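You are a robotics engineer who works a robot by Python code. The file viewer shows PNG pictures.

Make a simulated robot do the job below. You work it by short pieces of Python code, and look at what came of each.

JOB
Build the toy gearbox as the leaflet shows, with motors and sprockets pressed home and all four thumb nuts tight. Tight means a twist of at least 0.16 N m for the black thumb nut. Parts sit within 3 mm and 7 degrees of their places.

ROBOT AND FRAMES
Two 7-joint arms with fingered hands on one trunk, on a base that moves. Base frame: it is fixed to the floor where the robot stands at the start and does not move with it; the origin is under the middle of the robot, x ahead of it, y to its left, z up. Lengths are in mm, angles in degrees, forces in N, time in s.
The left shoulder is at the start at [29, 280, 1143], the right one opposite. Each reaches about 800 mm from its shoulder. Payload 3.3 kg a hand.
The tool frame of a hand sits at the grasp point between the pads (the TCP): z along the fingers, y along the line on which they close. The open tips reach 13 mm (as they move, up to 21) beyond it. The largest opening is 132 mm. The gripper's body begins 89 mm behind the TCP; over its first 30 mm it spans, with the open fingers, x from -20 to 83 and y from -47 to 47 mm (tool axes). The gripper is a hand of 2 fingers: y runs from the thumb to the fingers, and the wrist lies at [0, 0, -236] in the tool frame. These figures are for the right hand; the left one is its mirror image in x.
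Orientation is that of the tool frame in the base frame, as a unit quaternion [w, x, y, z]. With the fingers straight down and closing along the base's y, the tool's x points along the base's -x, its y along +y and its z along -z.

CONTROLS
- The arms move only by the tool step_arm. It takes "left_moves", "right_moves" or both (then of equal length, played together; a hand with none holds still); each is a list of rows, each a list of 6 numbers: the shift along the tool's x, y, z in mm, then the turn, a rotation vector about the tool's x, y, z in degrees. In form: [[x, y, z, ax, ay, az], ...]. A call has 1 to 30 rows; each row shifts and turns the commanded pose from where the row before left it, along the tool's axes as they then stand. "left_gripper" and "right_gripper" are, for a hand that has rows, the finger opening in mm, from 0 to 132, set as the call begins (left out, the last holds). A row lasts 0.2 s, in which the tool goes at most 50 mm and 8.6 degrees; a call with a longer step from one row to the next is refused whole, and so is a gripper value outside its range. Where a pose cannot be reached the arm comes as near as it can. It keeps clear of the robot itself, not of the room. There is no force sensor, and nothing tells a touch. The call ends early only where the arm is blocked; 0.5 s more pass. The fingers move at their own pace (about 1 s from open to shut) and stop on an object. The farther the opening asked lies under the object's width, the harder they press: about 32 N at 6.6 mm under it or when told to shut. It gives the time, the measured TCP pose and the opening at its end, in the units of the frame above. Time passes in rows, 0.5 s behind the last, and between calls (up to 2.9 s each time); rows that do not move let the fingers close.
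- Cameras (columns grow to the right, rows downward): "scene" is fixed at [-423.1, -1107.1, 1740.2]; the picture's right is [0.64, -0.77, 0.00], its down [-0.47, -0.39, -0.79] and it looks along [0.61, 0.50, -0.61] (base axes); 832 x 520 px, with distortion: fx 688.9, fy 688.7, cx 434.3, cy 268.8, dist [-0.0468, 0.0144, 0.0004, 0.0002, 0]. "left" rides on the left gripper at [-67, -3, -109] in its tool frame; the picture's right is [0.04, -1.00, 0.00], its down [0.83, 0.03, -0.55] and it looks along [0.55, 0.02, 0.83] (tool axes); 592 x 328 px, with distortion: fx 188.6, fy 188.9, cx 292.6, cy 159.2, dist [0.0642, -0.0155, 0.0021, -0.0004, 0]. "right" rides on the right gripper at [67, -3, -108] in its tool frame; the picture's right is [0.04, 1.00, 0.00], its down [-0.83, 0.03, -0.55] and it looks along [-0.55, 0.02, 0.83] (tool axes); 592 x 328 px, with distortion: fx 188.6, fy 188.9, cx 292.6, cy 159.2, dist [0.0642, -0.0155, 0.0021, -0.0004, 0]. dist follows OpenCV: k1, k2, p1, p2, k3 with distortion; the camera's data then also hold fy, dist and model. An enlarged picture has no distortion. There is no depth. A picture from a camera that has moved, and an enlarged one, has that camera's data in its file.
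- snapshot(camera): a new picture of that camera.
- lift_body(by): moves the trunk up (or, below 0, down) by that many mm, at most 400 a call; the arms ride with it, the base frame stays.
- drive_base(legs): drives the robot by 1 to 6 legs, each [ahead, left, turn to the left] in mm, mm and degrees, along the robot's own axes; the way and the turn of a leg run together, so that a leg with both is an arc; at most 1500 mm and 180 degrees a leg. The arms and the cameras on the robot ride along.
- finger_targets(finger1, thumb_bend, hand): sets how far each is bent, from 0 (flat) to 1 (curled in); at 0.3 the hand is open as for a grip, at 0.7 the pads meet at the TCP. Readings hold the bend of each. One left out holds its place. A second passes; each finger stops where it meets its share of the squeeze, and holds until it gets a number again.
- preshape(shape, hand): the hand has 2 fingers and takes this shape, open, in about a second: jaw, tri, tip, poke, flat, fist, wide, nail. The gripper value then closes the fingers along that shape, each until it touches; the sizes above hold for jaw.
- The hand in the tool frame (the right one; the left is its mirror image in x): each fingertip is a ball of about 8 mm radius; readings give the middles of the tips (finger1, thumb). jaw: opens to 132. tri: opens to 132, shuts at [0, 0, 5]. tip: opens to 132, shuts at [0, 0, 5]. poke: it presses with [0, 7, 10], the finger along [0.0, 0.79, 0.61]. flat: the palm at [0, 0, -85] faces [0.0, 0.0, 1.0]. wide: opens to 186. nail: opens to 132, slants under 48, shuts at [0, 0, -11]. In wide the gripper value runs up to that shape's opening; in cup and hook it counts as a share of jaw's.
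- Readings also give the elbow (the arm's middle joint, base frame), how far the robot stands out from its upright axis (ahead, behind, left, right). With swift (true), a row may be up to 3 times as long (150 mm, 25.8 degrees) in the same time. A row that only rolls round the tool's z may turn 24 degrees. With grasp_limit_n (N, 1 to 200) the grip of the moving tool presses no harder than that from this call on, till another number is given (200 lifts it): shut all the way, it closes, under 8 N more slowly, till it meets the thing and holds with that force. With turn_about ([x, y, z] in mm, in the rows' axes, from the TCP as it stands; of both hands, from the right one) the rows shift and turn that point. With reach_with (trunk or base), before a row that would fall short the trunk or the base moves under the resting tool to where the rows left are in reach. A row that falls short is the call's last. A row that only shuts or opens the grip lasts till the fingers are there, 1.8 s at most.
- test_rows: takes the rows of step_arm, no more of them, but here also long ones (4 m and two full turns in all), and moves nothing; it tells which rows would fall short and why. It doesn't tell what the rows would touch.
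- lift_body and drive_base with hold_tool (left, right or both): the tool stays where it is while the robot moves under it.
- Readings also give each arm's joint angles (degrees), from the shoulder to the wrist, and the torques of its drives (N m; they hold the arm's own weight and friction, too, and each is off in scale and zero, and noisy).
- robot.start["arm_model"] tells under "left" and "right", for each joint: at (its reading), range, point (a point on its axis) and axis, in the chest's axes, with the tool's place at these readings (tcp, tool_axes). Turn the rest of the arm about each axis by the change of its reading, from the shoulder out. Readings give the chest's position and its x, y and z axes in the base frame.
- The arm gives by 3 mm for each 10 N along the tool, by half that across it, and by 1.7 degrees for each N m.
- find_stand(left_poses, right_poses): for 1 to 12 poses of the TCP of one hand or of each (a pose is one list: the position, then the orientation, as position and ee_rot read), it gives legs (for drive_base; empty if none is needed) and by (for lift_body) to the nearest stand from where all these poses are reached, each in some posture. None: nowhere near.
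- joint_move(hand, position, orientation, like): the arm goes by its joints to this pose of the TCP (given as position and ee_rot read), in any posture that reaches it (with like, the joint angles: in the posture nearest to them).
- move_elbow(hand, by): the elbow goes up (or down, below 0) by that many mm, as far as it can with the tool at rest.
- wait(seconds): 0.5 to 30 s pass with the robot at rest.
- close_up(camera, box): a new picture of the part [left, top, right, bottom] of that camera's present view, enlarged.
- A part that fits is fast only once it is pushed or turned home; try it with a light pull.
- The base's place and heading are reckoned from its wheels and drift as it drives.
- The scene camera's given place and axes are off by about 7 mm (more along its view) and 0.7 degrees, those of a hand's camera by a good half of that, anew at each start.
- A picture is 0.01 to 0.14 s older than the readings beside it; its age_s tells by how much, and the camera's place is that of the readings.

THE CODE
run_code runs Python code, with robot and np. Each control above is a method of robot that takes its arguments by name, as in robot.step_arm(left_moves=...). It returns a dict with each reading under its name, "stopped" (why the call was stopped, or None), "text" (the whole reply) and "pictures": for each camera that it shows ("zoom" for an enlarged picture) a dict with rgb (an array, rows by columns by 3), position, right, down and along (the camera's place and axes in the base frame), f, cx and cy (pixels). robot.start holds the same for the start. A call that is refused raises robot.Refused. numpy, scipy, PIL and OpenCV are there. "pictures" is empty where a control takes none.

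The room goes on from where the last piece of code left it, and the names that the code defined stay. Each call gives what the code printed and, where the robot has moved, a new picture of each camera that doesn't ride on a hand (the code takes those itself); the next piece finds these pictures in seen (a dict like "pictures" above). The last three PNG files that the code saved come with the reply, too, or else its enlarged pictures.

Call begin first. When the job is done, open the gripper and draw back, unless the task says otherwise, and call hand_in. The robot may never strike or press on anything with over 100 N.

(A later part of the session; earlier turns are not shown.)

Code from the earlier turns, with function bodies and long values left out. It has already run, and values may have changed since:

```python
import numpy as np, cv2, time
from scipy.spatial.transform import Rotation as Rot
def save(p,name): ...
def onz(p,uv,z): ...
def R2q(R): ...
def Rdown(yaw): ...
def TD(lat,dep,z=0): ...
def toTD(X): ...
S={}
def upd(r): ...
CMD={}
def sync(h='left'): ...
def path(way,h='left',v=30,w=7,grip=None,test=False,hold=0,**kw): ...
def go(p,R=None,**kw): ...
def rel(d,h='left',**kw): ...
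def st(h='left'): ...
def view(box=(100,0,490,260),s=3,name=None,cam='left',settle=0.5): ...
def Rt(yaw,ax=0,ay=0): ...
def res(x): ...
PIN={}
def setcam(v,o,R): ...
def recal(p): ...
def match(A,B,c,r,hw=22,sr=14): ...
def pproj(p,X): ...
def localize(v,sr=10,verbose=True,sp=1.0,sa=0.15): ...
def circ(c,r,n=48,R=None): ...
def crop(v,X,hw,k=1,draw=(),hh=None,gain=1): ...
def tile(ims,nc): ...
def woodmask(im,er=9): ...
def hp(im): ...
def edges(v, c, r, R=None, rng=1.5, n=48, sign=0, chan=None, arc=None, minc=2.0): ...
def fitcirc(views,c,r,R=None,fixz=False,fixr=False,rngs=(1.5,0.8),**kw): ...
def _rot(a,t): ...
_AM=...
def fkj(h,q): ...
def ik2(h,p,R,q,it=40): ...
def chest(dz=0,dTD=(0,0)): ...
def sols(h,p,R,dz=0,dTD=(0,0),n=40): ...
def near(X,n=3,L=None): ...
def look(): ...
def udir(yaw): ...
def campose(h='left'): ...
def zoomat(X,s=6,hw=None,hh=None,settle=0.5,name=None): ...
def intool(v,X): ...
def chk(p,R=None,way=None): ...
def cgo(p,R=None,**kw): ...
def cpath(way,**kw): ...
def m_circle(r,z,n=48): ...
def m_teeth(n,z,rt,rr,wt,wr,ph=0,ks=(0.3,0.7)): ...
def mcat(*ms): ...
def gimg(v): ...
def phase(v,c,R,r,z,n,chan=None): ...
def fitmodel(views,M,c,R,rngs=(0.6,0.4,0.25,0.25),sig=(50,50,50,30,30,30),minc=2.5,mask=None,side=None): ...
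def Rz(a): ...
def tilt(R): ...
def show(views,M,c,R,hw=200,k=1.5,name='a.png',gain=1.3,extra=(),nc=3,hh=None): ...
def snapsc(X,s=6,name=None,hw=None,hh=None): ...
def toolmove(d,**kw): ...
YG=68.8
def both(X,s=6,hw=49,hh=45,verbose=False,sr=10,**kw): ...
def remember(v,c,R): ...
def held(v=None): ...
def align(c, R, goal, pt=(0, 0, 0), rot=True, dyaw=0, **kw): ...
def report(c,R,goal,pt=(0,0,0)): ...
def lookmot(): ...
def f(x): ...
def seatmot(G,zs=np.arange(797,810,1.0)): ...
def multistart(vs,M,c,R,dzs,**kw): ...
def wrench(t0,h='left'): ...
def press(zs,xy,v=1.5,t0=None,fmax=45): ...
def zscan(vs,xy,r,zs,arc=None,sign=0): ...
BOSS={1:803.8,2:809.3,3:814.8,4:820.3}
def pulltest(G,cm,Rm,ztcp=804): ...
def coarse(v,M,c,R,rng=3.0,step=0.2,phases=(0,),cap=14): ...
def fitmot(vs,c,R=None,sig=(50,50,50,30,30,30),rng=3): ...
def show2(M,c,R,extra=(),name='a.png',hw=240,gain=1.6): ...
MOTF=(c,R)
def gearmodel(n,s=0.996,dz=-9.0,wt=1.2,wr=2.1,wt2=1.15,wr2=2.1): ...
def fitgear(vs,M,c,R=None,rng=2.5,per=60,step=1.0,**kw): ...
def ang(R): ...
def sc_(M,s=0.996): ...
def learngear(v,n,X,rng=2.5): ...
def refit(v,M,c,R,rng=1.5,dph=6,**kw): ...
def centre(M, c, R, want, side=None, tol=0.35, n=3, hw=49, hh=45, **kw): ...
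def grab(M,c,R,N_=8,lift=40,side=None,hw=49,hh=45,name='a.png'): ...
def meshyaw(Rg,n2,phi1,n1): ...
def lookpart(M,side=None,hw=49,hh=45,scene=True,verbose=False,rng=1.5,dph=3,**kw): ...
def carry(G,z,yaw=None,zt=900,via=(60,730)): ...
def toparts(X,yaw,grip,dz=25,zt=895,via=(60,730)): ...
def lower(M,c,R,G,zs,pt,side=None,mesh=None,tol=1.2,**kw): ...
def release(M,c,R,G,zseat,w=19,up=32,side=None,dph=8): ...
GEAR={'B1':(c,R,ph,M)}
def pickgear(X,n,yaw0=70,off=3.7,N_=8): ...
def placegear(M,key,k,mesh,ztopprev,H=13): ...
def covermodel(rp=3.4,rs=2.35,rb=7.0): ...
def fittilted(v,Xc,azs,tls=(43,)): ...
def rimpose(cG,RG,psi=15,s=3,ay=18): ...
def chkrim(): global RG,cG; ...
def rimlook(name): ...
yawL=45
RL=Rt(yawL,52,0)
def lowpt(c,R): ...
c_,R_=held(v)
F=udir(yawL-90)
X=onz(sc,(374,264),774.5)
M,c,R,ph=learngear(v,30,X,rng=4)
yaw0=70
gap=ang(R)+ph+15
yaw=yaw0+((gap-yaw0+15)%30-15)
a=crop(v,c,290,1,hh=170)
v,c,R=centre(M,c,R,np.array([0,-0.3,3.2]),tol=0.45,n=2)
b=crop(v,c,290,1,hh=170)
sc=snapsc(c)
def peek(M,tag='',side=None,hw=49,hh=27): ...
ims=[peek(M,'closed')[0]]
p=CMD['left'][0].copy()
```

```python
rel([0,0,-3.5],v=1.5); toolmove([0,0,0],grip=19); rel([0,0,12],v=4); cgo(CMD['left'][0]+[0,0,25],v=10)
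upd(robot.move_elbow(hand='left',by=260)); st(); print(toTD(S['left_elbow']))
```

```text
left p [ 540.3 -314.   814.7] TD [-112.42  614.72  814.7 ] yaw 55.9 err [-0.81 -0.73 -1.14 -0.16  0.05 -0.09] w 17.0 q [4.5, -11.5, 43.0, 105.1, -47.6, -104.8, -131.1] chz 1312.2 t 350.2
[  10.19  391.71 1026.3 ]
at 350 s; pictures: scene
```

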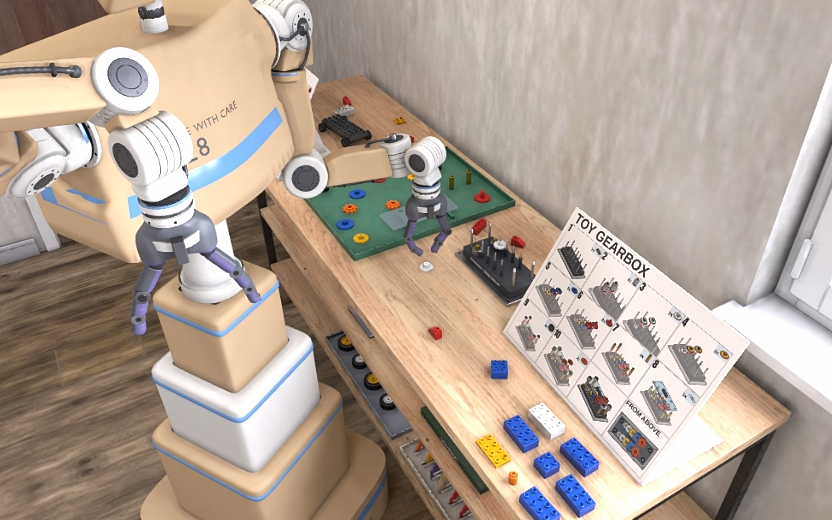

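```python
def sweep(p,R,q0,sg,n=60,step=6):
    o,Rc=chest(); q,e,pts=ik2('left',Rc.T@(p-o),Rc.T@R,q0); out=[]; prev=None; rg=_AM['left'][5]
    for i in range(n):
        pp,RR,pts,J=fkj('left',q); nv=np.linalg.svd(J*np.array([1,1,1,200,200,200])[:,None])[2][-1]
        if prev is None: nv*=-sg*np.sign(nv[2])
        elif nv@prev<0: nv=-nv
        prev=nv; out.append((q.copy(),toTD(o+Rc@pts[3]),np.minimum(q-rg[:,0],rg[:,1]-q).min(),e))
        q,e,_=ik2('left',Rc.T@(p-o),Rc.T@R,q+step*nv)
    return out
q0=S['left_joint angles']
for td,yaw in (((-112,615,815),56),((-200,660,880),100),((-100,760,900),100)):
    print(td)
    for q,el,m,e in sweep(TD(*td),Rdown(yaw),q0,1,n=64)[::4]: print('  ',q.round(),el.round(),round(m),round(e,1))
```

```text
(-112, 615, 815)
   [   5.  -11.   42.  104.  -47. -105. -130.] [   9.  395. 1026.] 10 0.0
   [   0.   -7.   33.  106.  -28. -103. -140.] [  33.  396. 1022.] 12 0.0
   [  -3.   -3.   24.  107.   -9. -103. -150.] [  53.  404. 1020.] 12 0.0
   [  -4.    1.   15.  107.   10. -103. -159.] [  68.  417. 1020.] 12 0.0
   [  -4.    6.    6.  106.   30. -104. -169.] [  79.  436. 1022.] 3 0.0
   [  -3.   12.   -2.  104.   49. -105. -179.] [  84.  459. 1026.] -7 0.0
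   [  -0.   17.  -12.  101.   67. -108. -188.] [  85.  486. 1032.] -16 0.0
   [   1.   20.  -16.  100.   75. -110. -192.] [  84.  498. 1036.] -20 0.1
   [   1.   20.  -16.  100.   75. -110. -192.] [  84.  498. 1036.] -20 0.1
   [   1.   20.  -16.  100.   75. -110. -192.] [  84.  498. 1036.] -20 0.1
   [   1.   20.  -16.  100.   75. -110. -192.] [  84.  498. 1036.] -20 0.1
   [   1.   20.  -16.  100.   75. -110. -192.] [  84.  498. 1036.] -20 0.1
   [   1.   20.  -16.  100.   75. -110. -192.] [  84.  498. 1036.] -20 0.1
   [   1.   20.  -16.  100.   75. -110. -192.] [  84.  498. 1036.] -20 0.1
   [   1.   20.  -16.  100.   75. -110. -192.] [  84.  498. 1036.] -20 0.1
   [   1.   20.  -16.  100.   75. -110. -192.] [  84.  498. 1036.] -20 0.1
(-200, 660, 880)
   [  20.   -3.   28.   94.  -30. -113.  -88.] [ -40.  463. 1046.] 2 0.0
   [  17.    1.   18.   95.  -11. -112.  -98.] [ -22.  472. 1042.] 3 0.0
   [  16.    6.    9.   96.    8. -112. -108.] [  -8.  486. 1042.] 3 0.0
   [  16.   11.    0.   95.   27. -113. -119.] [   1.  504. 1045.] 2 0.0
   [  18.   16.   -9.   92.   46. -115. -129.] [   5.  524. 1053.] 0 0.0
   [  21.   21.  -20.   89.   63. -119. -138.] [   5.  547. 1065.] -4 0.0
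   [  26.   25.  -31.   85.   80. -124. -147.] [   1.  570. 1081.] -9 0.0
   [  32.   30.  -45.   80.   94. -132. -153.] [  -5.  592. 1100.] -17 0.0
   [  34.   31.  -49.   78.   98. -135. -154.] [  -8.  598. 1106.] -20 0.0
   [  34.   31.  -49.   78.   98. -135. -154.] [  -8.  598. 1106.] -20 0.0
   [  34.   31.  -49.   78.   98. -135. -154.] [  -8.  598. 1106.] -20 0.0
   [  34.   31.  -49.   78.   98. -135. -154.] [  -8.  598. 1106.] -20 0.0
   [  34.   31.  -49.   78.   98. -135. -154.] [  -8.  598. 1106.] -20 0.0
   [  34.   31.  -49.   78.   98. -135. -154.] [  -8.  598. 1106.] -20 0.0
   [  34.   31.  -49.   78.   98. -135. -154.] [  -8.  598. 1106.] -20 0.0
   [  34.   31.  -49.   78.   98. -135. -154.] [  -8.  598. 1106.] -20 0.0
(-100, 760, 900)
   [  24.    7.   47.   90.  -31. -115. -108.] [ -22.  521. 1059.] 0 0.0
   [  21.   10.   38.   91.  -12. -114. -119.] [  -3.  523. 1054.] 1 0.0
   [  18.   14.   29.   92.    7. -114. -129.] [  14.  530. 1054.] 1 0.0
   [  17.   18.   21.   91.   26. -115. -140.] [  29.  542. 1058.] 0 0.0
   [  17.   23.   11.   88.   45. -117. -150.] [  39.  559. 1066.] -2 0.0
   [  18.   29.    1.   85.   63. -121. -160.] [  46.  578. 1078.] -6 0.0
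   [  21.   34.  -10.   80.   79. -126. -169.] [  50.  598. 1095.] -11 0.0
   [  25.   40.  -23.   74.   93. -135. -176.] [  51.  618. 1114.] -20 0.0
   [  25.   40.  -24.   74.   94. -135. -176.] [  51.  619. 1115.] -20 0.0
   [  25.   40.  -24.   74.   94. -135. -176.] [  51.  619. 1115.] -20 0.0
   [  25.   40.  -24.   74.   94. -135. -176.] [  51.  619. 1115.] -20 0.0
   [  25.   40.  -24.   74.   94. -135. -176.] [  51.  619. 1115.] -20 0.0
   [  25.   40.  -24.   74.   94. -135. -176.] [  51.  619. 1115.] -20 0.0
   [  25.   40.  -24.   74.   94. -135. -176.] [  51.  619. 1115.] -20 0.0
   [  25.   40.  -24.   74.   94. -135. -176.] [  51.  619. 1115.] -20 0.0
   [  25.   40.  -24.   74.   94. -135. -176.] [  51.  619. 1115.] -20 0.0
at 350 s; pictures: none, as the robot has not moved
```

```python
for td,yaw,ax,ay in (((-190,700,960),35,65,0),((-190,700,960),35,80,0),((-190,700,960),60,60,-25)):
    print(td,yaw,ax,ay,go(TD(*td),Rt(yaw,ax,ay),test=True)[:120])
    for q,el,m,e in sweep(TD(*td),Rt(yaw,ax,ay),q0,1,n=64)[::5]: print('  ',q.round(),el.round(),round(m),round(e,1))
```

```text
(-190, 700, 960) 35 65 0 every row is in reach
left fingertips at the last pose, as now bent (base frame): [[593.0, -415.0, 941.0], [600.0, -426.
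   [  41.   52.  -80.  121.  -93. -105.   14.] [  57.  656. 1165.] -9 0.0
   [  56.   53. -101.  122.  -78. -102.   11.] [  36.  671. 1197.] 6 0.0
   [  70.   51. -121.  123.  -61. -100.    7.] [  13.  679. 1228.] 15 0.0
   [  81.   46. -140.  124.  -42.  -98.    1.] [ -15.  679. 1258.] 7 0.0
   [  89.   39. -156.  125.  -21.  -97.   -7.] [ -48.  671. 1282.] -9 0.0
   [  92.   32. -167.  125.   -3.  -97.  -13.] [ -76.  659. 1294.] -20 0.0
   [  92.   32. -167.  125.   -3.  -97.  -13.] [ -76.  659. 1294.] -20 0.0
   [  92.   32. -167.  125.   -3.  -97.  -13.] [ -76.  659. 1294.] -20 0.0
   [  92.   32. -167.  125.   -3.  -97.  -13.] [ -76.  659. 1294.] -20 0.0
   [  92.   32. -167.  125.   -3.  -97.  -13.] [ -76.  659. 1294.] -20 0.0
   [  92.   32. -167.  125.   -3.  -97.  -13.] [ -76.  659. 1294.] -20 0.0
   [  92.   32. -167.  125.   -3.  -97.  -13.] [ -76.  659. 1294.] -20 0.0
   [  92.   32. -167.  125.   -3.  -97.  -13.] [ -76.  659. 1294.] -20 0.0
(-190, 700, 960) 35 80 0 left hand would fall short: row 2 (row 2: the arm can't take that pose from this posture; short by 36.0 mm and 16.0 degr
   [  38.   47.  -89.  108.  -89. -127.   21.] [  45.  638. 1139.] -12 0.0
   [  52.   46. -110.  110.  -72. -122.   17.] [  18.  653. 1167.] -7 0.0
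   [  64.   43. -129.  112.  -54. -118.   12.] [ -13.  659. 1194.] -3 0.0
   [  73.   37. -146.  114.  -34. -115.    4.] [ -47.  656. 1217.] 0 0.0
   [  79.   29. -161.  114.  -11. -114.   -4.] [ -83.  643. 1233.] -14 0.0
   [  80.   25. -167.  114.   -2. -114.   -7.] [ -97.  634. 1237.] -20 0.0
   [  80.   25. -167.  114.   -2. -114.   -7.] [ -97.  634. 1237.] -20 0.0
   [  80.   25. -167.  114.   -2. -114.   -7.] [ -97.  634. 1237.] -20 0.0
   [  80.   25. -167.  114.   -2. -114.   -7.] [ -97.  634. 1237.] -20 0.0
   [  80.   25. -167.  114.   -2. -114.   -7.] [ -97.  634. 1237.] -20 0.0
   [  80.   25. -167.  114.   -2. -114.   -7.] [ -97.  634. 1237.] -20 0.0
   [  80.   25. -167.  114.   -2. -114.   -7.] [ -97.  634. 1237.] -20 0.0
   [  80.   25. -167.  114.   -2. -114.   -7.] [ -97.  634. 1237.] -20 0.0
(-190, 700, 960) 60 60 -25 left hand would fall short: row 2 (row 2: joint 6 at its end (1 is at the shoulder); short by 58.0 mm and 20.0 degrees; 
   [  22.   20.  -32.   94.  -63. -133.  -49.] [  -1.  540. 1062.] -18 0.0
   [  27.   28.  -47.   98.  -41. -128.  -59.] [   6.  574. 1083.] -13 0.0
   [  34.   33.  -63.  100.  -20. -125.  -68.] [   3.  601. 1106.] -10 0.0
   [  43.   36.  -80.  100.    1. -124.  -78.] [  -9.  620. 1130.] -9 0.0
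   [  52.   36.  -97.  100.   21. -125.  -87.] [ -29.  630. 1154.] -10 0.0
   [  61.   33. -114.   98.   42. -128.  -97.] [ -56.  632. 1176.] -13 0.0
   [  69.   27. -131.   95.   62. -132. -106.] [ -88.  623. 1196.] -17 0.0
   [  71.   24. -137.   93.   70. -135. -109.] [-101.  617. 1203.] -20 0.7
   [  71.   24. -137.   93.   70. -135. -109.] [-101.  617. 1203.] -20 0.7
   [  71.   24. -137.   93.   70. -135. -109.] [-101.  617. 1203.] -20 0.7
   [  71.   24. -137.   93.   70. -135. -109.] [-101.  617. 1203.] -20 0.7
   [  71.   24. -137.   93.   70. -135. -109.] [-101.  617. 1203.] -20 0.7
   [  71.   24. -137.   93.   70. -135. -109.] [-101.  617. 1203.] -20 0.7
at 350 s; pictures: scene
```

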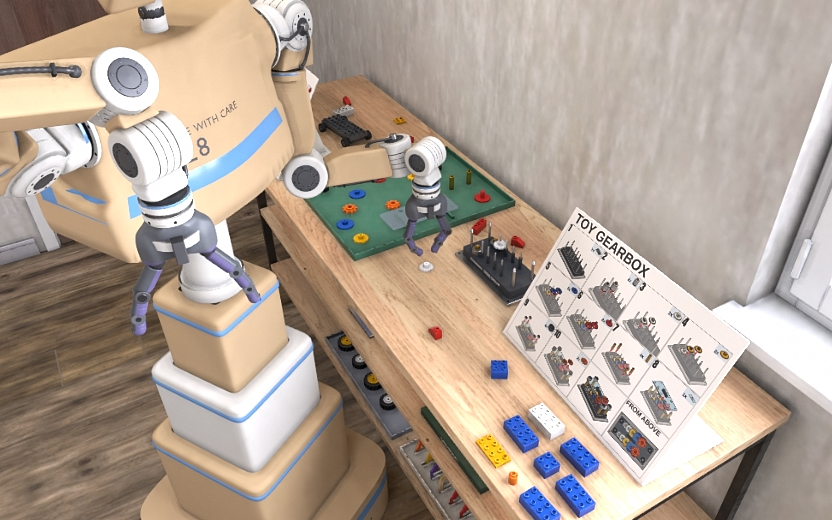

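```python
o,Rc=chest()
print(go(TD(-100,630,865),Rdown(90),test=True)[:100])
qa,e,_=ik2('left',Rc.T@(TD(-100,630,865)-o),Rc.T@Rdown(90),q0); print(qa.round(),e)
qb,e,_=ik2('left',Rc.T@(TD(-90,680,900)-o),Rc.T@Rdown(70),[70,60,-100,90,-60,-10,-10]); print(qb.round(),e)
for t in np.linspace(0,1,11):
    p,R,pts,J=fkj('left',qa+(qb-qa)*t); print(toTD(o+Rc@p).round(),toTD(Rc@R[:,2]).round(1),'cam',toTD(o+Rc@(p+R@[-83,0,-100])).round(),'wrist',toTD(o+Rc@pts[5]).round(),'elbow',toTD(o+Rc@pts[3]).round())
```

```text
every row is in reach
left fingertips at the last pose, as now bent (base frame): [[542.0, -308.0, 8
[   8.  -12.   45.  113.  -36. -115. -111.] 0.00043352283826232196
[ 75.  70. -97. 106. -70. -11.   4.] 0.0002490515688903609
[-100.  630.  865.] [-0. -0. -1.] cam [-22. 602. 965.] wrist [-100.  630. 1101.] elbow [  -9.  397. 1030.]
[-206.  704.  940.] [-0.2  0.3 -0.9] cam [-108.  655. 1010.] wrist [-158.  630. 1160.] elbow [ -23.  448. 1037.]
[-303.  728. 1027.] [-0.4  0.5 -0.8] cam [-187.  679. 1062.] wrist [-201.  612. 1207.] elbow [ -33.  495. 1053.]
[-378.  709. 1098.] [-0.6  0.5 -0.6] cam [-253.  676. 1106.] wrist [-230.  586. 1236.] elbow [ -40.  539. 1075.]
[-427.  667. 1132.] [-0.8  0.4 -0.5] cam [-297.  659. 1127.] wrist [-247.  563. 1245.] elbow [ -40.  578. 1103.]
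[-446.  626. 1125.] [-0.8  0.3 -0.5] cam [-317.  641. 1122.] wrist [-252.  551. 1237.] elbow [ -34.  612. 1134.]
[-434.  606. 1083.] [-0.8  0.2 -0.6] cam [-308.  636. 1094.] wrist [-246.  556. 1217.] elbow [ -21.  641. 1166.]
[-389.  613. 1024.] [-0.7  0.2 -0.7] cam [-267.  647. 1056.] wrist [-228.  576. 1193.] elbow [  -1.  664. 1199.]
[-312.  639.  967.] [-0.5  0.1 -0.9] cam [-197.  667. 1022.] wrist [-196.  609. 1170.] elbow [  25.  681. 1229.]
[-208.  668.  923.] [-0.2  0.1 -1. ] cam [-106.  683. 1002.] wrist [-149.  646. 1151.] elbow [  58.  690. 1255.]
[-90. 680. 900.] [-0. -0. -1.] cam [  -7.  680. 1000.] wrist [ -90.  680. 1136.] elbow [  96.  692. 1276.]
at 350 s; pictures: scene
```

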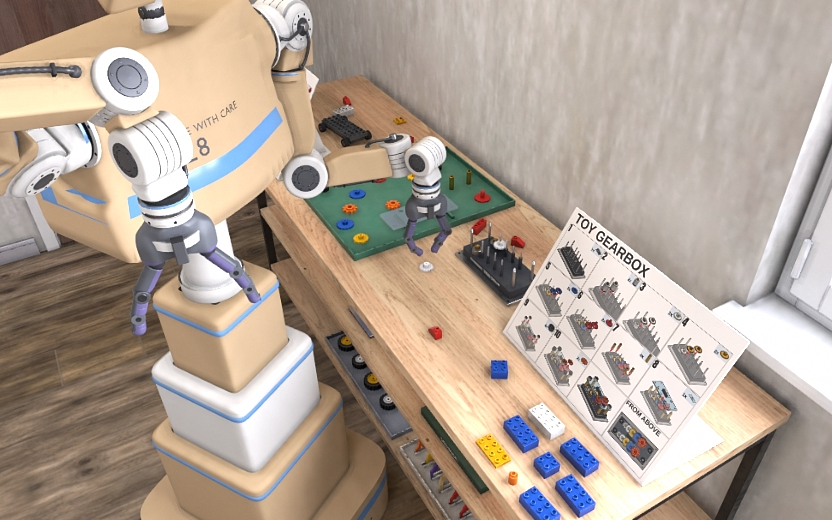

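```python
cgo(TD(-50,640,855),Rdown(90))
print(S['trunk travel left (down, up)'])
upd(robot.lift_body(by=150)); sync(); st()
o,Rc=chest(); Pn=TD(-40,690,1030)
qb,e,_=ik2('left',Rc.T@(Pn-o),Rc.T@Rdown(70),[62,65,-95,95,-60,-10,-10]); print(qb.round(),e)
try:
    r=upd(robot.joint_move(hand='left',position=list(map(float,Pn)),orientation=R2q(Rdown(70)),like=list(map(float,qb)))); print(r['text'][:200])
    CMD['left']=(Pn,Rdown(70))
except robot.Refused as e: print('refused',e)
st(); print(toTD(S['left_elbow']))
```

```text
[-594.0, 167.0]
left p [ 584.6 -264.8 1003.6] TD [ -51.12  639.74 1003.6 ] yaw 89.8 err [0. 0. 0. 0. 0. 0.] w 17.0 q [3.5, -11.2, 49.7, 116.3, -27.0, -111.9, -125.3] chz 1460.6 t 354.0
[ 65.  78. -93. 108. -65. -13.  -4.] 0.00024561823042306736
clock: 358.8
left_position: [634.7, -272.1, 1030.1]
left_ee_rot: [-0.003, -0.575, 0.818, 0.0]
left_grip_width: 17.0
left_shape: jaw
left_bend: [0.64, 0.64]
left_fingertips: [[-0.3, 16.6, 6.5], [0.2, -
left p [ 634.7 -272.1 1030.1] TD [ -41.02  689.35 1030.1 ] yaw 70.2 err [-0.96 -0.74  0.1  -0.2   0.28  0.21] w 17.0 q [63.7, 79.0, -91.2, 108.3, -65.2, -12.8, -4.0] chz 1459.7 t 358.8
[ 141.93  680.88 1421.9 ]
at 359 s; pictures: scene
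```

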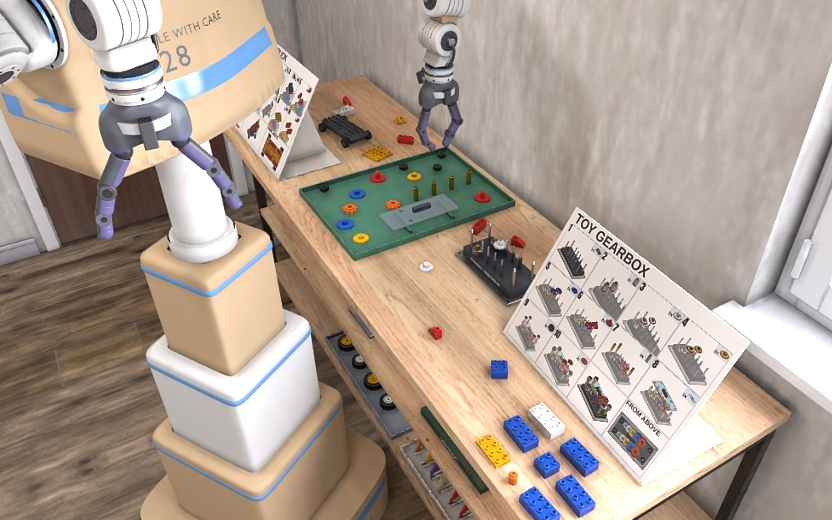

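```python
upd(robot.lift_body(by=-150)); CMD['left']=(CMD['left'][0]+[0,0,-150],CMD['left'][1]); st()
def resync(tds=((-130,700,870),(-170,745,880),(-110,650,850)),sr=14):
    dp=[];dr=[]
    for td in tds:
        cgo(TD(*td),Rdown(YG)); w=view((100,0,490,230),3); localize(w,sr=sr); dp.append(w['tp']-CMD['left'][0]); dr.append(Rot.from_matrix(w['tR']@CMD['left'][1].T).as_rotvec())
    dp=np.mean(dp,0); dr=np.mean(dr,0); print('resync',toTD(dp),np.degrees(dr)); CMD['left']=(CMD['left'][0]+dp,Rot.from_rotvec(dr).as_matrix()@CMD['left'][1])
resync()
def pickgear(X,n,yaw0=70,N_=8,travel=True):
    if travel: toparts(X,yaw0,19,dz=22)
    else: cgo(X+[0,0,22],Rdown(yaw0),grip=19,v=15)
    v=zoomat(X,6,49,45); M,c,R,ph=learngear(v,n,X,rng=3.5)
    assert abs(c[2]-X[2])<1.6 and np.abs(tilt(R)).max()<2
    gap=ang(R)+ph+15; yaw=yaw0+((gap-yaw0+15)%30-15)
    cgo(c+[0,0,12],Rdown(yaw),v=8); cgo(c+[0,0,6.8],v=3)
    v,c,R=centre(M,c,R,np.array([0,-0.3,5.8]),tol=0.5)
    toolmove([0,0,0],grip=14); upd(robot.wait(seconds=0.5))
    v,c,R=centre(M,c,R,np.array([0,-0.4,3.3]),tol=0.1,n=2); remember(v,c,R)
    assert intool(v,c)[2]<4.6
    toolmove([0,0,0],grip=0,grasp_limit_n=N_); upd(robot.wait(seconds=1)); ims=[peek(M,'closed')[0]]
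    rel([0,0,4],v=2); v,c,R=peek(M,'lifted'); a=S['held'][0].copy()
    upd(robot.wait(seconds=3)); p=CMD['left'][0].copy(); path([(p+TD(5,0),None),(p-TD(5,0),None),(p,None)],v=10); v,c,R=peek(M,'tested'); ims.append(v)
    save(tile(ims,2),'c.png')
    assert np.linalg.norm(S['held'][0]-a)<0.35 and S['left_grip_width']<9.3 and S['left_grip_width']>5
    rel([0,0,20],v=8); return M,c,R,ph
M,c,R,ph=pickgear(np.r_[c[:2],774.5],30,travel=False)
```

```text
left p [ 635.2 -271.4  879.9] TD [-40.19 689.58 879.9 ] yaw 70.2 err [-0.46 -0.04 -0.1  -0.2   0.28  0.21] w 17.0 q [39.1, 77.9, -61.4, 107.4, -71.3, -15.4, -6.2] chz 1312.1 t 361.2
loc n=355 [ 0.16  0.07  0.06 -0.05  0.03 -0.02] med 0.12 tp-cmd [-0.18 -0.23  0.03]
loc n=307 [-0.12 -0.23 -0.58  0.02 -0.01  0.03] med 0.11 tp-cmd [-0.48 -0.4  -0.72]
loc n=290 [ 0.86 -0.44 -0.17  0.03 -0.01 -0.07] med 0.10 tp-cmd [ 0.66 -0.48  0.07]
resync [-0.35  0.13 -0.21] [ 0.03  0.12 -0.01]
gear 30 [-111.11  613.14  774.24] [ 0.08 -0.01] wheel ph 9.9 pinion rel 5.7 {'n': 260, 'inl': 255, 'med': 0.015}
 centre [ 0.28 -0.29  7.06] {'n': 216, 'inl': 208, 'med': 0.018}
 centre [ 0.14 -0.38  5.66] {'n': 217, 'inl': 209, 'med': 0.018}
 centre [ 0.18 -1.49  5.67] {'n': 212, 'inl': 199, 'med': 0.02}
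 centre [-0.33 -1.23  3.95] {'n': 202, 'inl': 191, 'med': 0.017}
closed [-1.14 -0.93  4.23] tilt [0.01 0.13] 143 w 6.7 [[0.0, 10.1, 4.9], [0.0, -12.7, 4.7]] t 377.4
lifted [-1.11 -1.5   4.92] tilt [-1.19  5.04] 149 w 7.7 [[0.0, 10.1, 4.9], [-0.4, -13.6, 5.4]] t 378.7
tested [-1.17 -0.89  5.08] tilt [ 0.03 -1.33] 134 w 6.7 [[0.2, 11.0, 5.4], [-0.7, -12.6, 4.9]] t 383.3
Traceback (most recent call last):
  File "code86", line 26, in <module>
    M,c,R,ph=pickgear(np.r_[c[:2],774.5],30,travel=False)
             ~~~~~~~~^^^^^^^^^^^^^^^^^^^^^^^^^^^^^^^^^^^^
  File "code86", line 24, in pickgear
    assert np.linalg.norm(S['held'][0]-a)<0.35 and S['left_grip_width']<9.3 and S['left_grip_width']>5
           ^^^^^^^^^^^^^^^^^^^^^^^^^^^^^^^^^^^^^^^^^^^^^^^^^^^^^^^^^^^^^^^^^^^^^^^^^^^^^^^^^^^^^^^^^^^
AssertionError
at 383 s; pictures: scene, c.png
```

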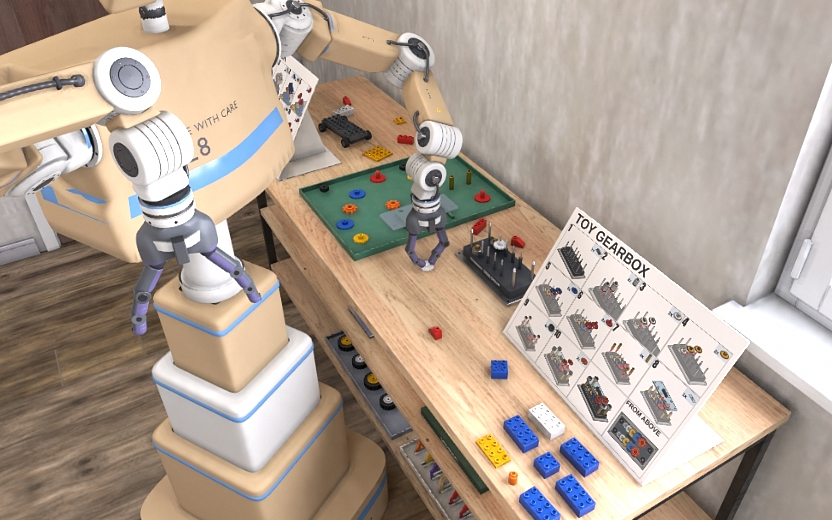

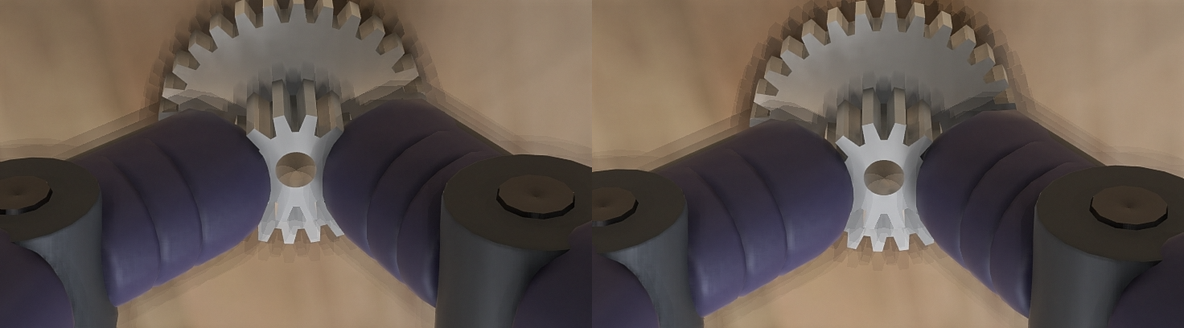

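```python
rel([0,0,-3],v=1.5); toolmove([0,0,0],grip=19); rel([0,0,12],v=4); rel([0,0,14],v=7)
v=zoomat(c,6,49,45); c=np.r_[c[:2],774.4]; c,R,i=refit(v,M,c,Rz(ang(R)),3,15); print(toTD(c),tilt(R),i)
upd(robot.preshape(shape='nail',hand='left')); toolmove([0,0,0],grip=22); upd(robot.wait(seconds=0.5)); print(S['left_grip_width'],S['left_fingertips'])
# ball centres at tool z=-11: put them 3 mm above the pinion's top first
cgo(c+[0,0,-11+4],Rdown(60),v=4)
v=zoomat(c,6,49,45); c,R,i=refit(v,M,c,R,2,0); print(intool(v,c),i)
sc=snapsc(c); save(crop(sc,c+[0,0,10],160,4,hh=100),'b.png'); save(v,'a.png')
```

```text
[-111.25  614.72  773.8 ] [-0.03 -0.  ] {'n': 241, 'inl': 227, 'med': 0.011}
21.6 [[0.2, 19.0, -10.3], [0.1, -19.2, -10.9]]
[ 0.7   0.21 -7.67] {'n': 215, 'inl': 190, 'med': 0.017}
at 394 s; pictures: scene, b.png, a.png
```

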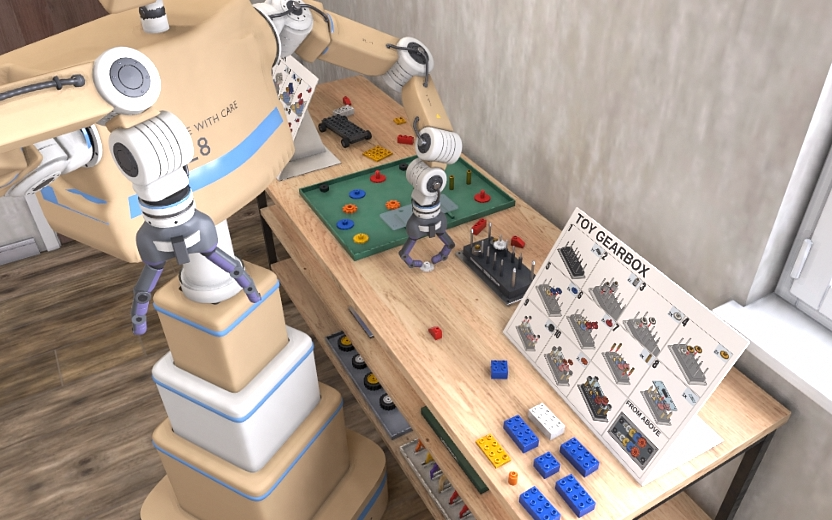

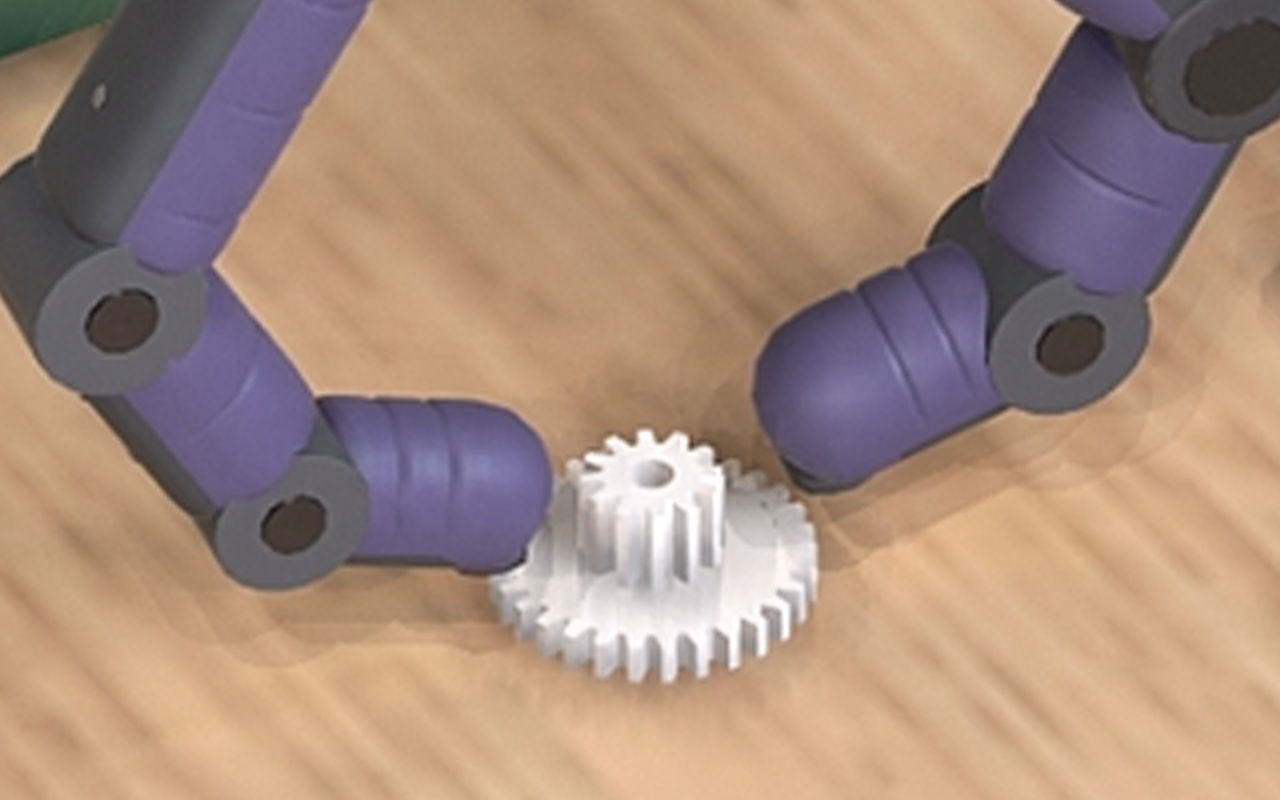

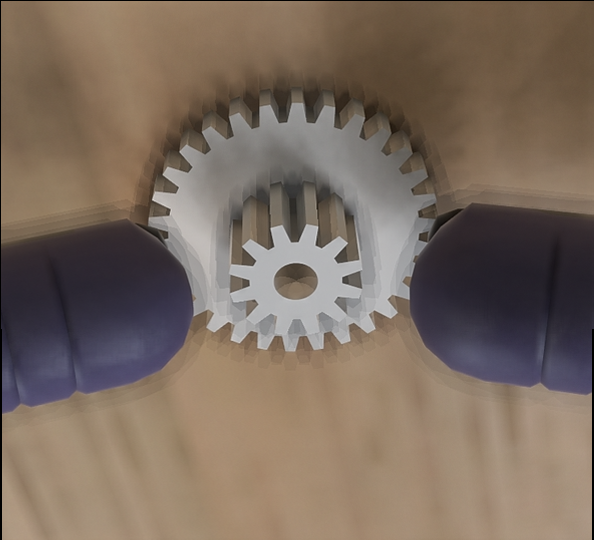

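```python
toolmove([0.7,0.3,0],grip=17); t0=list(S['left_joint torques'])
for k in range(3):
    toolmove([0,0,[3,1.2,1.2][k]],v=1); v=zoomat(c,6,49,27); c,R,i=refit(v,M,c,R,2,0); print(intool(v,c),S['left_fingertips'],wrench(t0))
remember(v,c,R)
toolmove([0,0,0],grip=0,grasp_limit_n=5); upd(robot.wait(seconds=1)); ims=[peek(M,'closed')[0]]
rel([0,0,5],v=2); ims.append(peek(M,'lifted')[0])
upd(robot.wait(seconds=6)); ims.append(peek(M,'6 s')[0])
p=CMD['left'][0].copy(); path([(p+TD(25,0),None),(p-TD(25,0),None),(p+TD(0,25),None),(p-TD(0,25),None),(p,None)],v=25); ims.append(peek(M,'shaken')[0])
save(tile(ims,2),'a.png'); sc=snapsc(c); save(crop(sc,held()[0],80,5,hh=55),'b.png')
```

```text
[ -0.7   -0.24 -10.46] [[-0.5, 15.7, -10.5], [0.0, -16.7, -11.0]] [ 0.51 -0.08  2.66]
[ -0.92  -0.39 -11.26] [[-0.5, 15.7, -10.5], [0.0, -16.7, -11.0]] [0.56 0.01 2.63]
[ -0.38  -0.07 -12.6 ] [[-0.5, 15.7, -10.5], [0.0, -16.7, -11.0]] [0.67 0.03 3.18]
closed [ -0.6   -0.6  -13.03] tilt [-0.35 -1.03] 111 w 6.6 [[0.0, 11.2, -10.9], [0.3, -11.5, -12.7]] t 400.9
lifted [ -0.45  -0.61 -12.84] tilt [-0.33 -0.96] 116 w 6.6 [[0.0, 11.2, -10.9], [0.3, -11.5, -12.7]] t 402.5
6 s [ -0.47  -1.16 -12.8 ] tilt [-0.03  0.14] 115 w 6.7 [[-0.1, 9.6, -10.5], [-0.9, -12.5, -10.9]] t 409.0
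shaken [ -0.56  -1.22 -12.8 ] tilt [0.1  0.25] 112 w 6.7 [[-0.1, 9.6, -10.5], [-0.9, -12.5, -10.9]] t 411.4
at 411 s; pictures: scene, a.png, b.png
```

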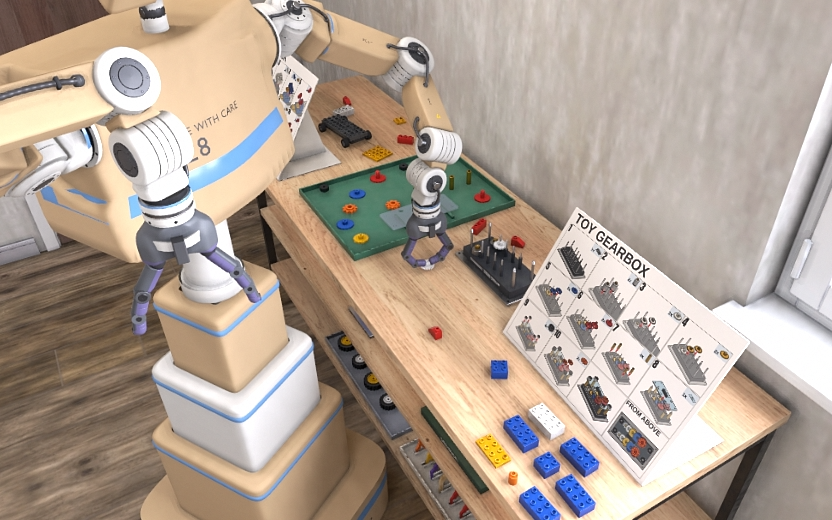

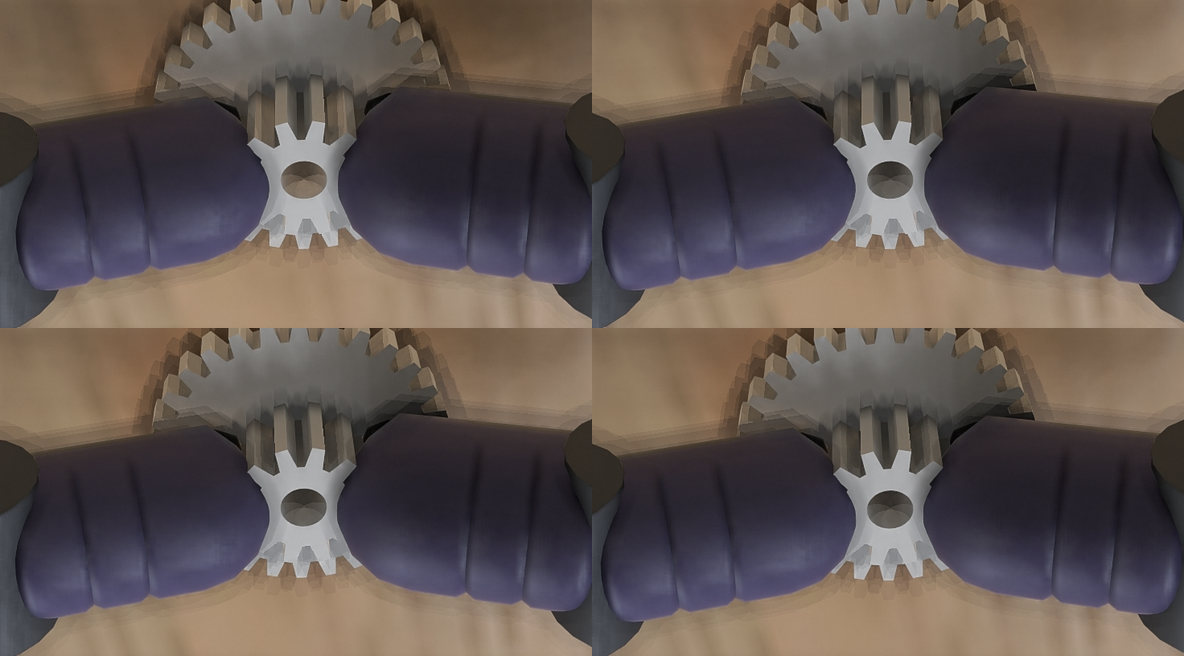

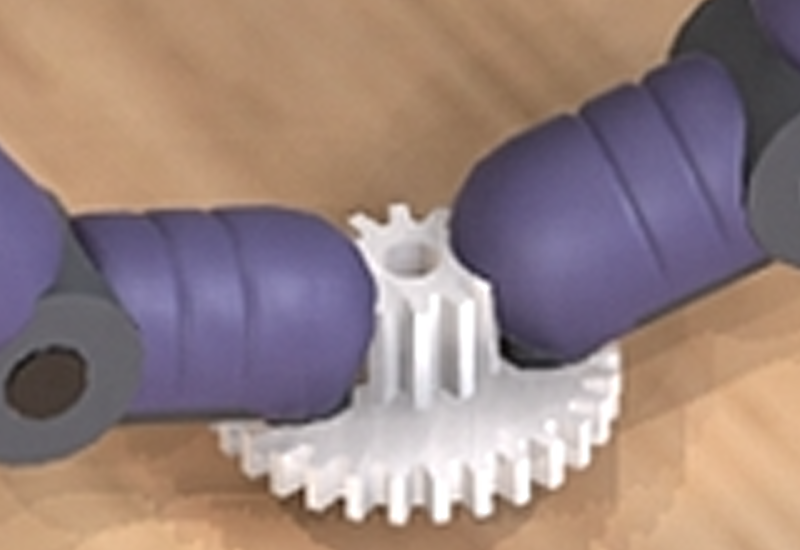

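```python
def lookpart(M,side=None,hw=49,hh=45,scene=True,verbose=False,rng=1.5,dph=3,mininl=70,**kw):
    w,z=both(held()[0],6,hw,hh,verbose=verbose); c,R,i=refit(z,M,*held(z),rng=rng,dph=dph,side=side,**kw)
    sc=snapsc(c) if scene else None
    S['tp']=z['tp']; print(i,'in tool',intool(z,c),'tp-cmd',toTD(z['tp']-CMD['left'][0]),'w',S['left_grip_width']); S['wz']=(w,z,sc)
    if i['inl']<mininl or S['left_grip_width']<2: show2(M,c,R); raise RuntimeError('part not seen')
    remember(z,c,R); return c,R
def carry(G,z,yaw,zt=868,v=14):
    p,R=CMD['left']; pm=np.r_[p[:2],zt]
    cgo(pm,v=10); cgo(np.r_[G[:2],zt],Rdown(yaw),v=v,w=5); cgo(np.r_[G[:2],z],v=8)
def placegear(M,key,k,mesh,ztopprev,H=13,yaw=None,wopen=17,mininl=70):
    G=PIN[key]; pt=(0,0,-H); yaw=yaw if yaw is not None else YG+(45 if key[0]=='B' else -45)
    hz=S['held'][0][2]; carry(G,G[2]+H+hz+9,yaw,zt=max(858+H+hz,G[2]+H+hz+12))
    c,R=lookpart(M,mininl=mininl); report(c,R,G,pt); dy=meshyaw(R,*mesh); print('dyaw',dy); assert np.abs(tilt(R)).max()<6
    align(c,R,G+[0,0,2.2],pt,dyaw=dy,v=4)
    for it in range(4):
        c,R=lookpart(M,mininl=mininl); d=report(c,R,G,pt)
        if np.hypot(*d[:2])<0.5 and np.abs(tilt(R)).max()<1.2: break
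        align(c,R,G+[0,0,2.2],pt,v=4)
    else: show2(M,c,R); raise RuntimeError('no align')
    show2(M,c,R,[circ(G,0.92,8)],name='b.png')
    zs=[G[2]-4]+([ztopprev+1.7] if ztopprev+1.7<G[2]-6 else [])+[BOSS[k]+1.3]
    c,R=lower(M,c,R,G,zs,pt,mesh=mesh,mininl=mininl)
    return release(M,c,R,G,BOSS[k]+H,w=wopen,up=max(16,846+hz-CMD['left'][0][2]))
c,R=placegear(M,'F1',1,(30,ang(MOTF[1]),10),809.9); GEAR['F1']=(c,R,ph,M)
```

```text
{'n': 138, 'inl': 115, 'med': 0.013} in tool [ -0.74  -0.77 -12.8 ] tp-cmd [ 0.43  1.09 -0.21] w 6.7
part-goal lat 0.23 dep 2.26 z 8.80 tilt [ 0.57 -0.75]
dyaw 0.2494419866569615
{'n': 135, 'inl': 117, 'med': 0.019} in tool [ -0.77  -0.76 -12.83] tp-cmd [ 0.49  0.74 -0.07] w 6.7
part-goal lat 0.07 dep -0.33 z 2.37 tilt [0.14 0.01]
{'n': 145, 'inl': 127, 'med': 0.023} in tool [ -0.81  -1.01 -12.76] tp-cmd [0.25 0.48 0.17] w 6.6
part-goal lat -0.23 dep 0.14 z 0.16 tilt [-0.56 -0.91]
{'n': 136, 'inl': 112, 'med': 0.025} in tool [ -0.81  -0.84 -12.58] tp-cmd [ 0.3   0.94 -0.25] w 6.6
part-goal lat -0.14 dep 0.23 z -0.60 tilt [ 0.84 -0.45]
{'n': 126, 'inl': 107, 'med': 0.021} in tool [ -0.74  -1.36 -12.34] tp-cmd [ 0.77  0.92 -0.53] w 6.1
part-goal lat 0.25 dep -0.13 z -0.52 tilt [-0.12  1.37]
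seated? [ 0.26 -0.04  0.39] [-0.01 -0.  ] {'n': 221, 'inl': 185, 'med': 0.022}
at 429 s; pictures: scene, b.png, a.png
```

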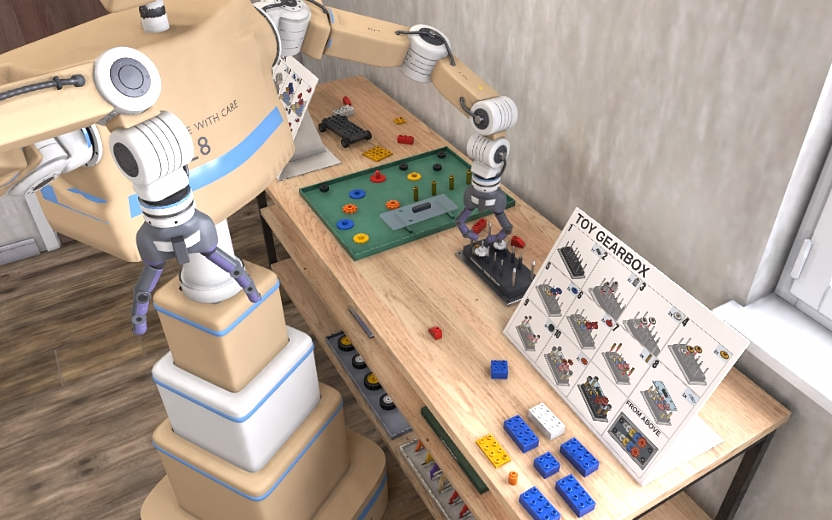

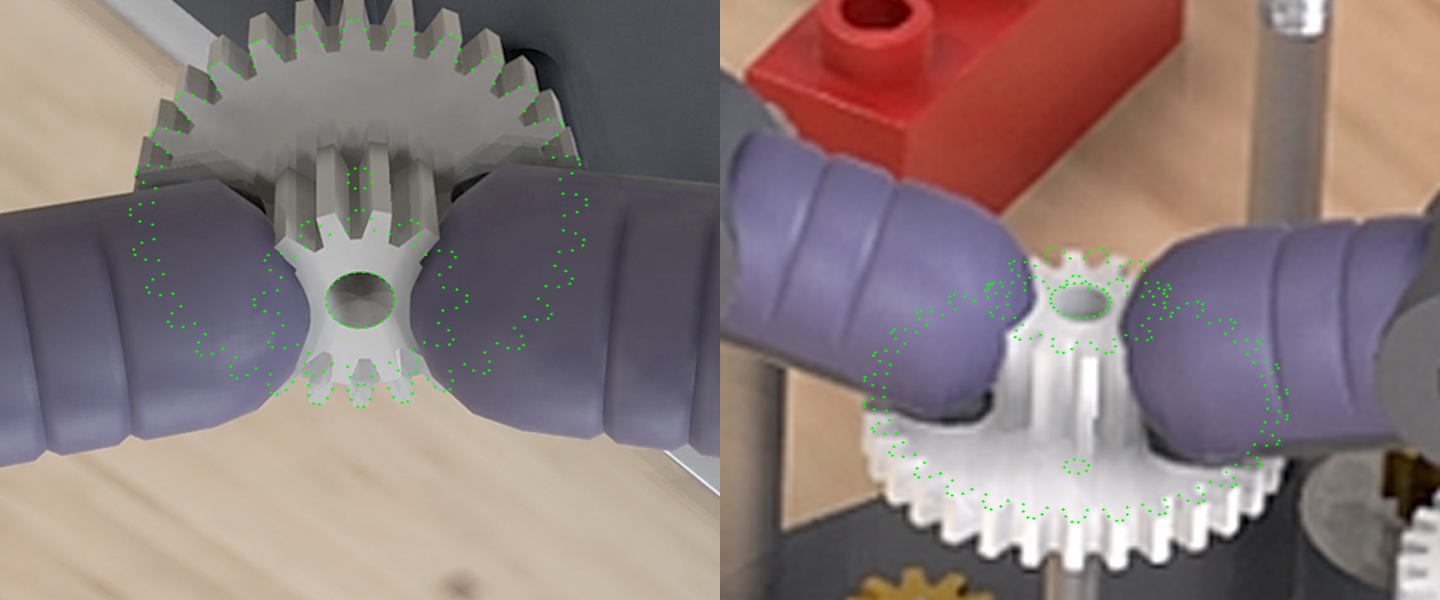

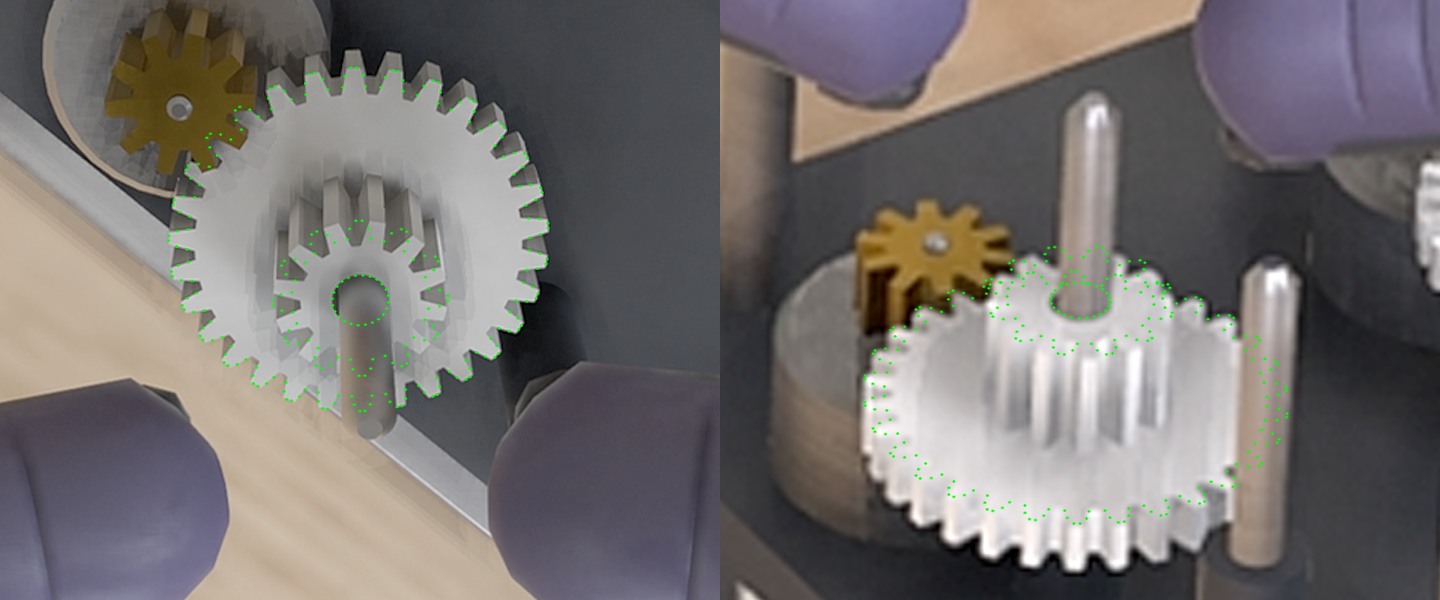

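```python
MP=sc_(m_teeth(12,0,7,4.78,1.2,2.1,0))
def pinphase(v,c):
    _,Rp=coarse(v,MP,c,np.eye(3),0.01,1,phases=np.arange(0,30,1.)); _,Rp,ip=fitmodel([v],MP,c,Rp,sig=(.01,.01,.01,.01,.01,30)); print('pinion phase %.1f'%ang(Rp),ip); return ang(Rp)
PH={'F1':pinphase(S['wz'][1],c),'B1':ang(GEAR['B1'][1])+GEAR['B1'][2]}
def toparts(X,yaw,grip,dz=25,zt=868,via=None):
    p,R=CMD['left']
    way=[(np.r_[p[:2],max(zt,p[2])],R)]+([(TD(*via,zt),Rdown(YG))] if via else [])+[(np.r_[X[:2],zt-15],Rdown(yaw)),(X+[0,0,dz],Rdown(yaw))]
    cpath(way,grip=grip)
def pickgear(X,n,yaw=70,N_=5,via=None):
    toparts(X,yaw,18,dz=16,via=via)
    v=zoomat(X,6,49,45); M,c,R,ph=learngear(v,n,X,rng=3.5)
    assert abs(c[2]-X[2])<1.6 and np.abs(tilt(R)).max()<2
    cgo(c+[0,0,-6],v=5)
    v,c,R=centre(M,c,R,np.array([0,-0.4,-8]),tol=0.5)
    toolmove(intool(v,c)-[0,-0.4,-13.4],v=1.5); remember(v,c,R); S['held']=(np.array([0,-.4,-12.8]),S['held'][1]); v,c,R=peek(M,'down')
    if abs(S['held'][0][0])>0.6: toolmove([S['held'][0][0],0,0]); v,c,R=peek(M,'down2')
    assert S['held'][0][2]<-12
    toolmove([0,0,0],grip=0,grasp_limit_n=N_); upd(robot.wait(seconds=1)); ims=[peek(M,'closed')[0]]
    rel([0,0,5],v=2); v,c,R=peek(M,'lifted'); a=S['held'][0].copy()
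    upd(robot.wait(seconds=3)); p=CMD['left'][0].copy(); path([(p+TD(4,0),None),(p-TD(4,0),None),(p,None)],v=10); v,c,R=peek(M,'tested'); ims.append(v)
    save(tile(ims,2),'c.png')
    assert np.abs((S['held'][0]-a)[[0,2]]).max()<0.35 and 5<S['left_grip_width']<9.3 and S['held'][0][2]<-11.6
    return M,c,R,ph
M,c,R,ph=pickgear(TD(249.6,789.5,778.4),36)
```

```text
pinion phase 11.5 {'n': 64, 'inl': 57, 'med': 0.052}
gear 36 [249.55 789.49 777.96] [0.   0.03] wheel ph 8.8 pinion rel 23.0 {'n': 310, 'inl': 304, 'med': 0.01}
 centre [ 0.58 -0.12 -6.64] {'n': 237, 'inl': 231, 'med': 0.014}
 centre [ 0.01 -0.35 -8.33] {'n': 236, 'inl': 227, 'med': 0.016}
down [  0.02  -0.28 -13.3 ] tilt [-0.    0.01] 182 w 18.2 [[-0.3, 16.5, -11.0], [0.0, -17.4, -11.8]] t 438.0
closed [ -0.03  -0.6  -13.55] tilt [-0.02 -0.23] 140 w 8.0 [[0.1, 11.7, -10.1], [0.7, -11.3, -12.2]] t 440.3
lifted [ -0.04  -0.56 -13.48] tilt [-0.04 -0.89] 134 w 7.7 [[0.1, 11.7, -10.1], [0.7, -11.3, -12.2]] t 441.8
tested [ -0.05  -0.65 -13.58] tilt [0.   0.81] 131 w 7.7 [[0.0, 11.1, -12.3], [0.7, -11.3, -12.2]] t 446.4
at 446 s; pictures: scene, c.png
```

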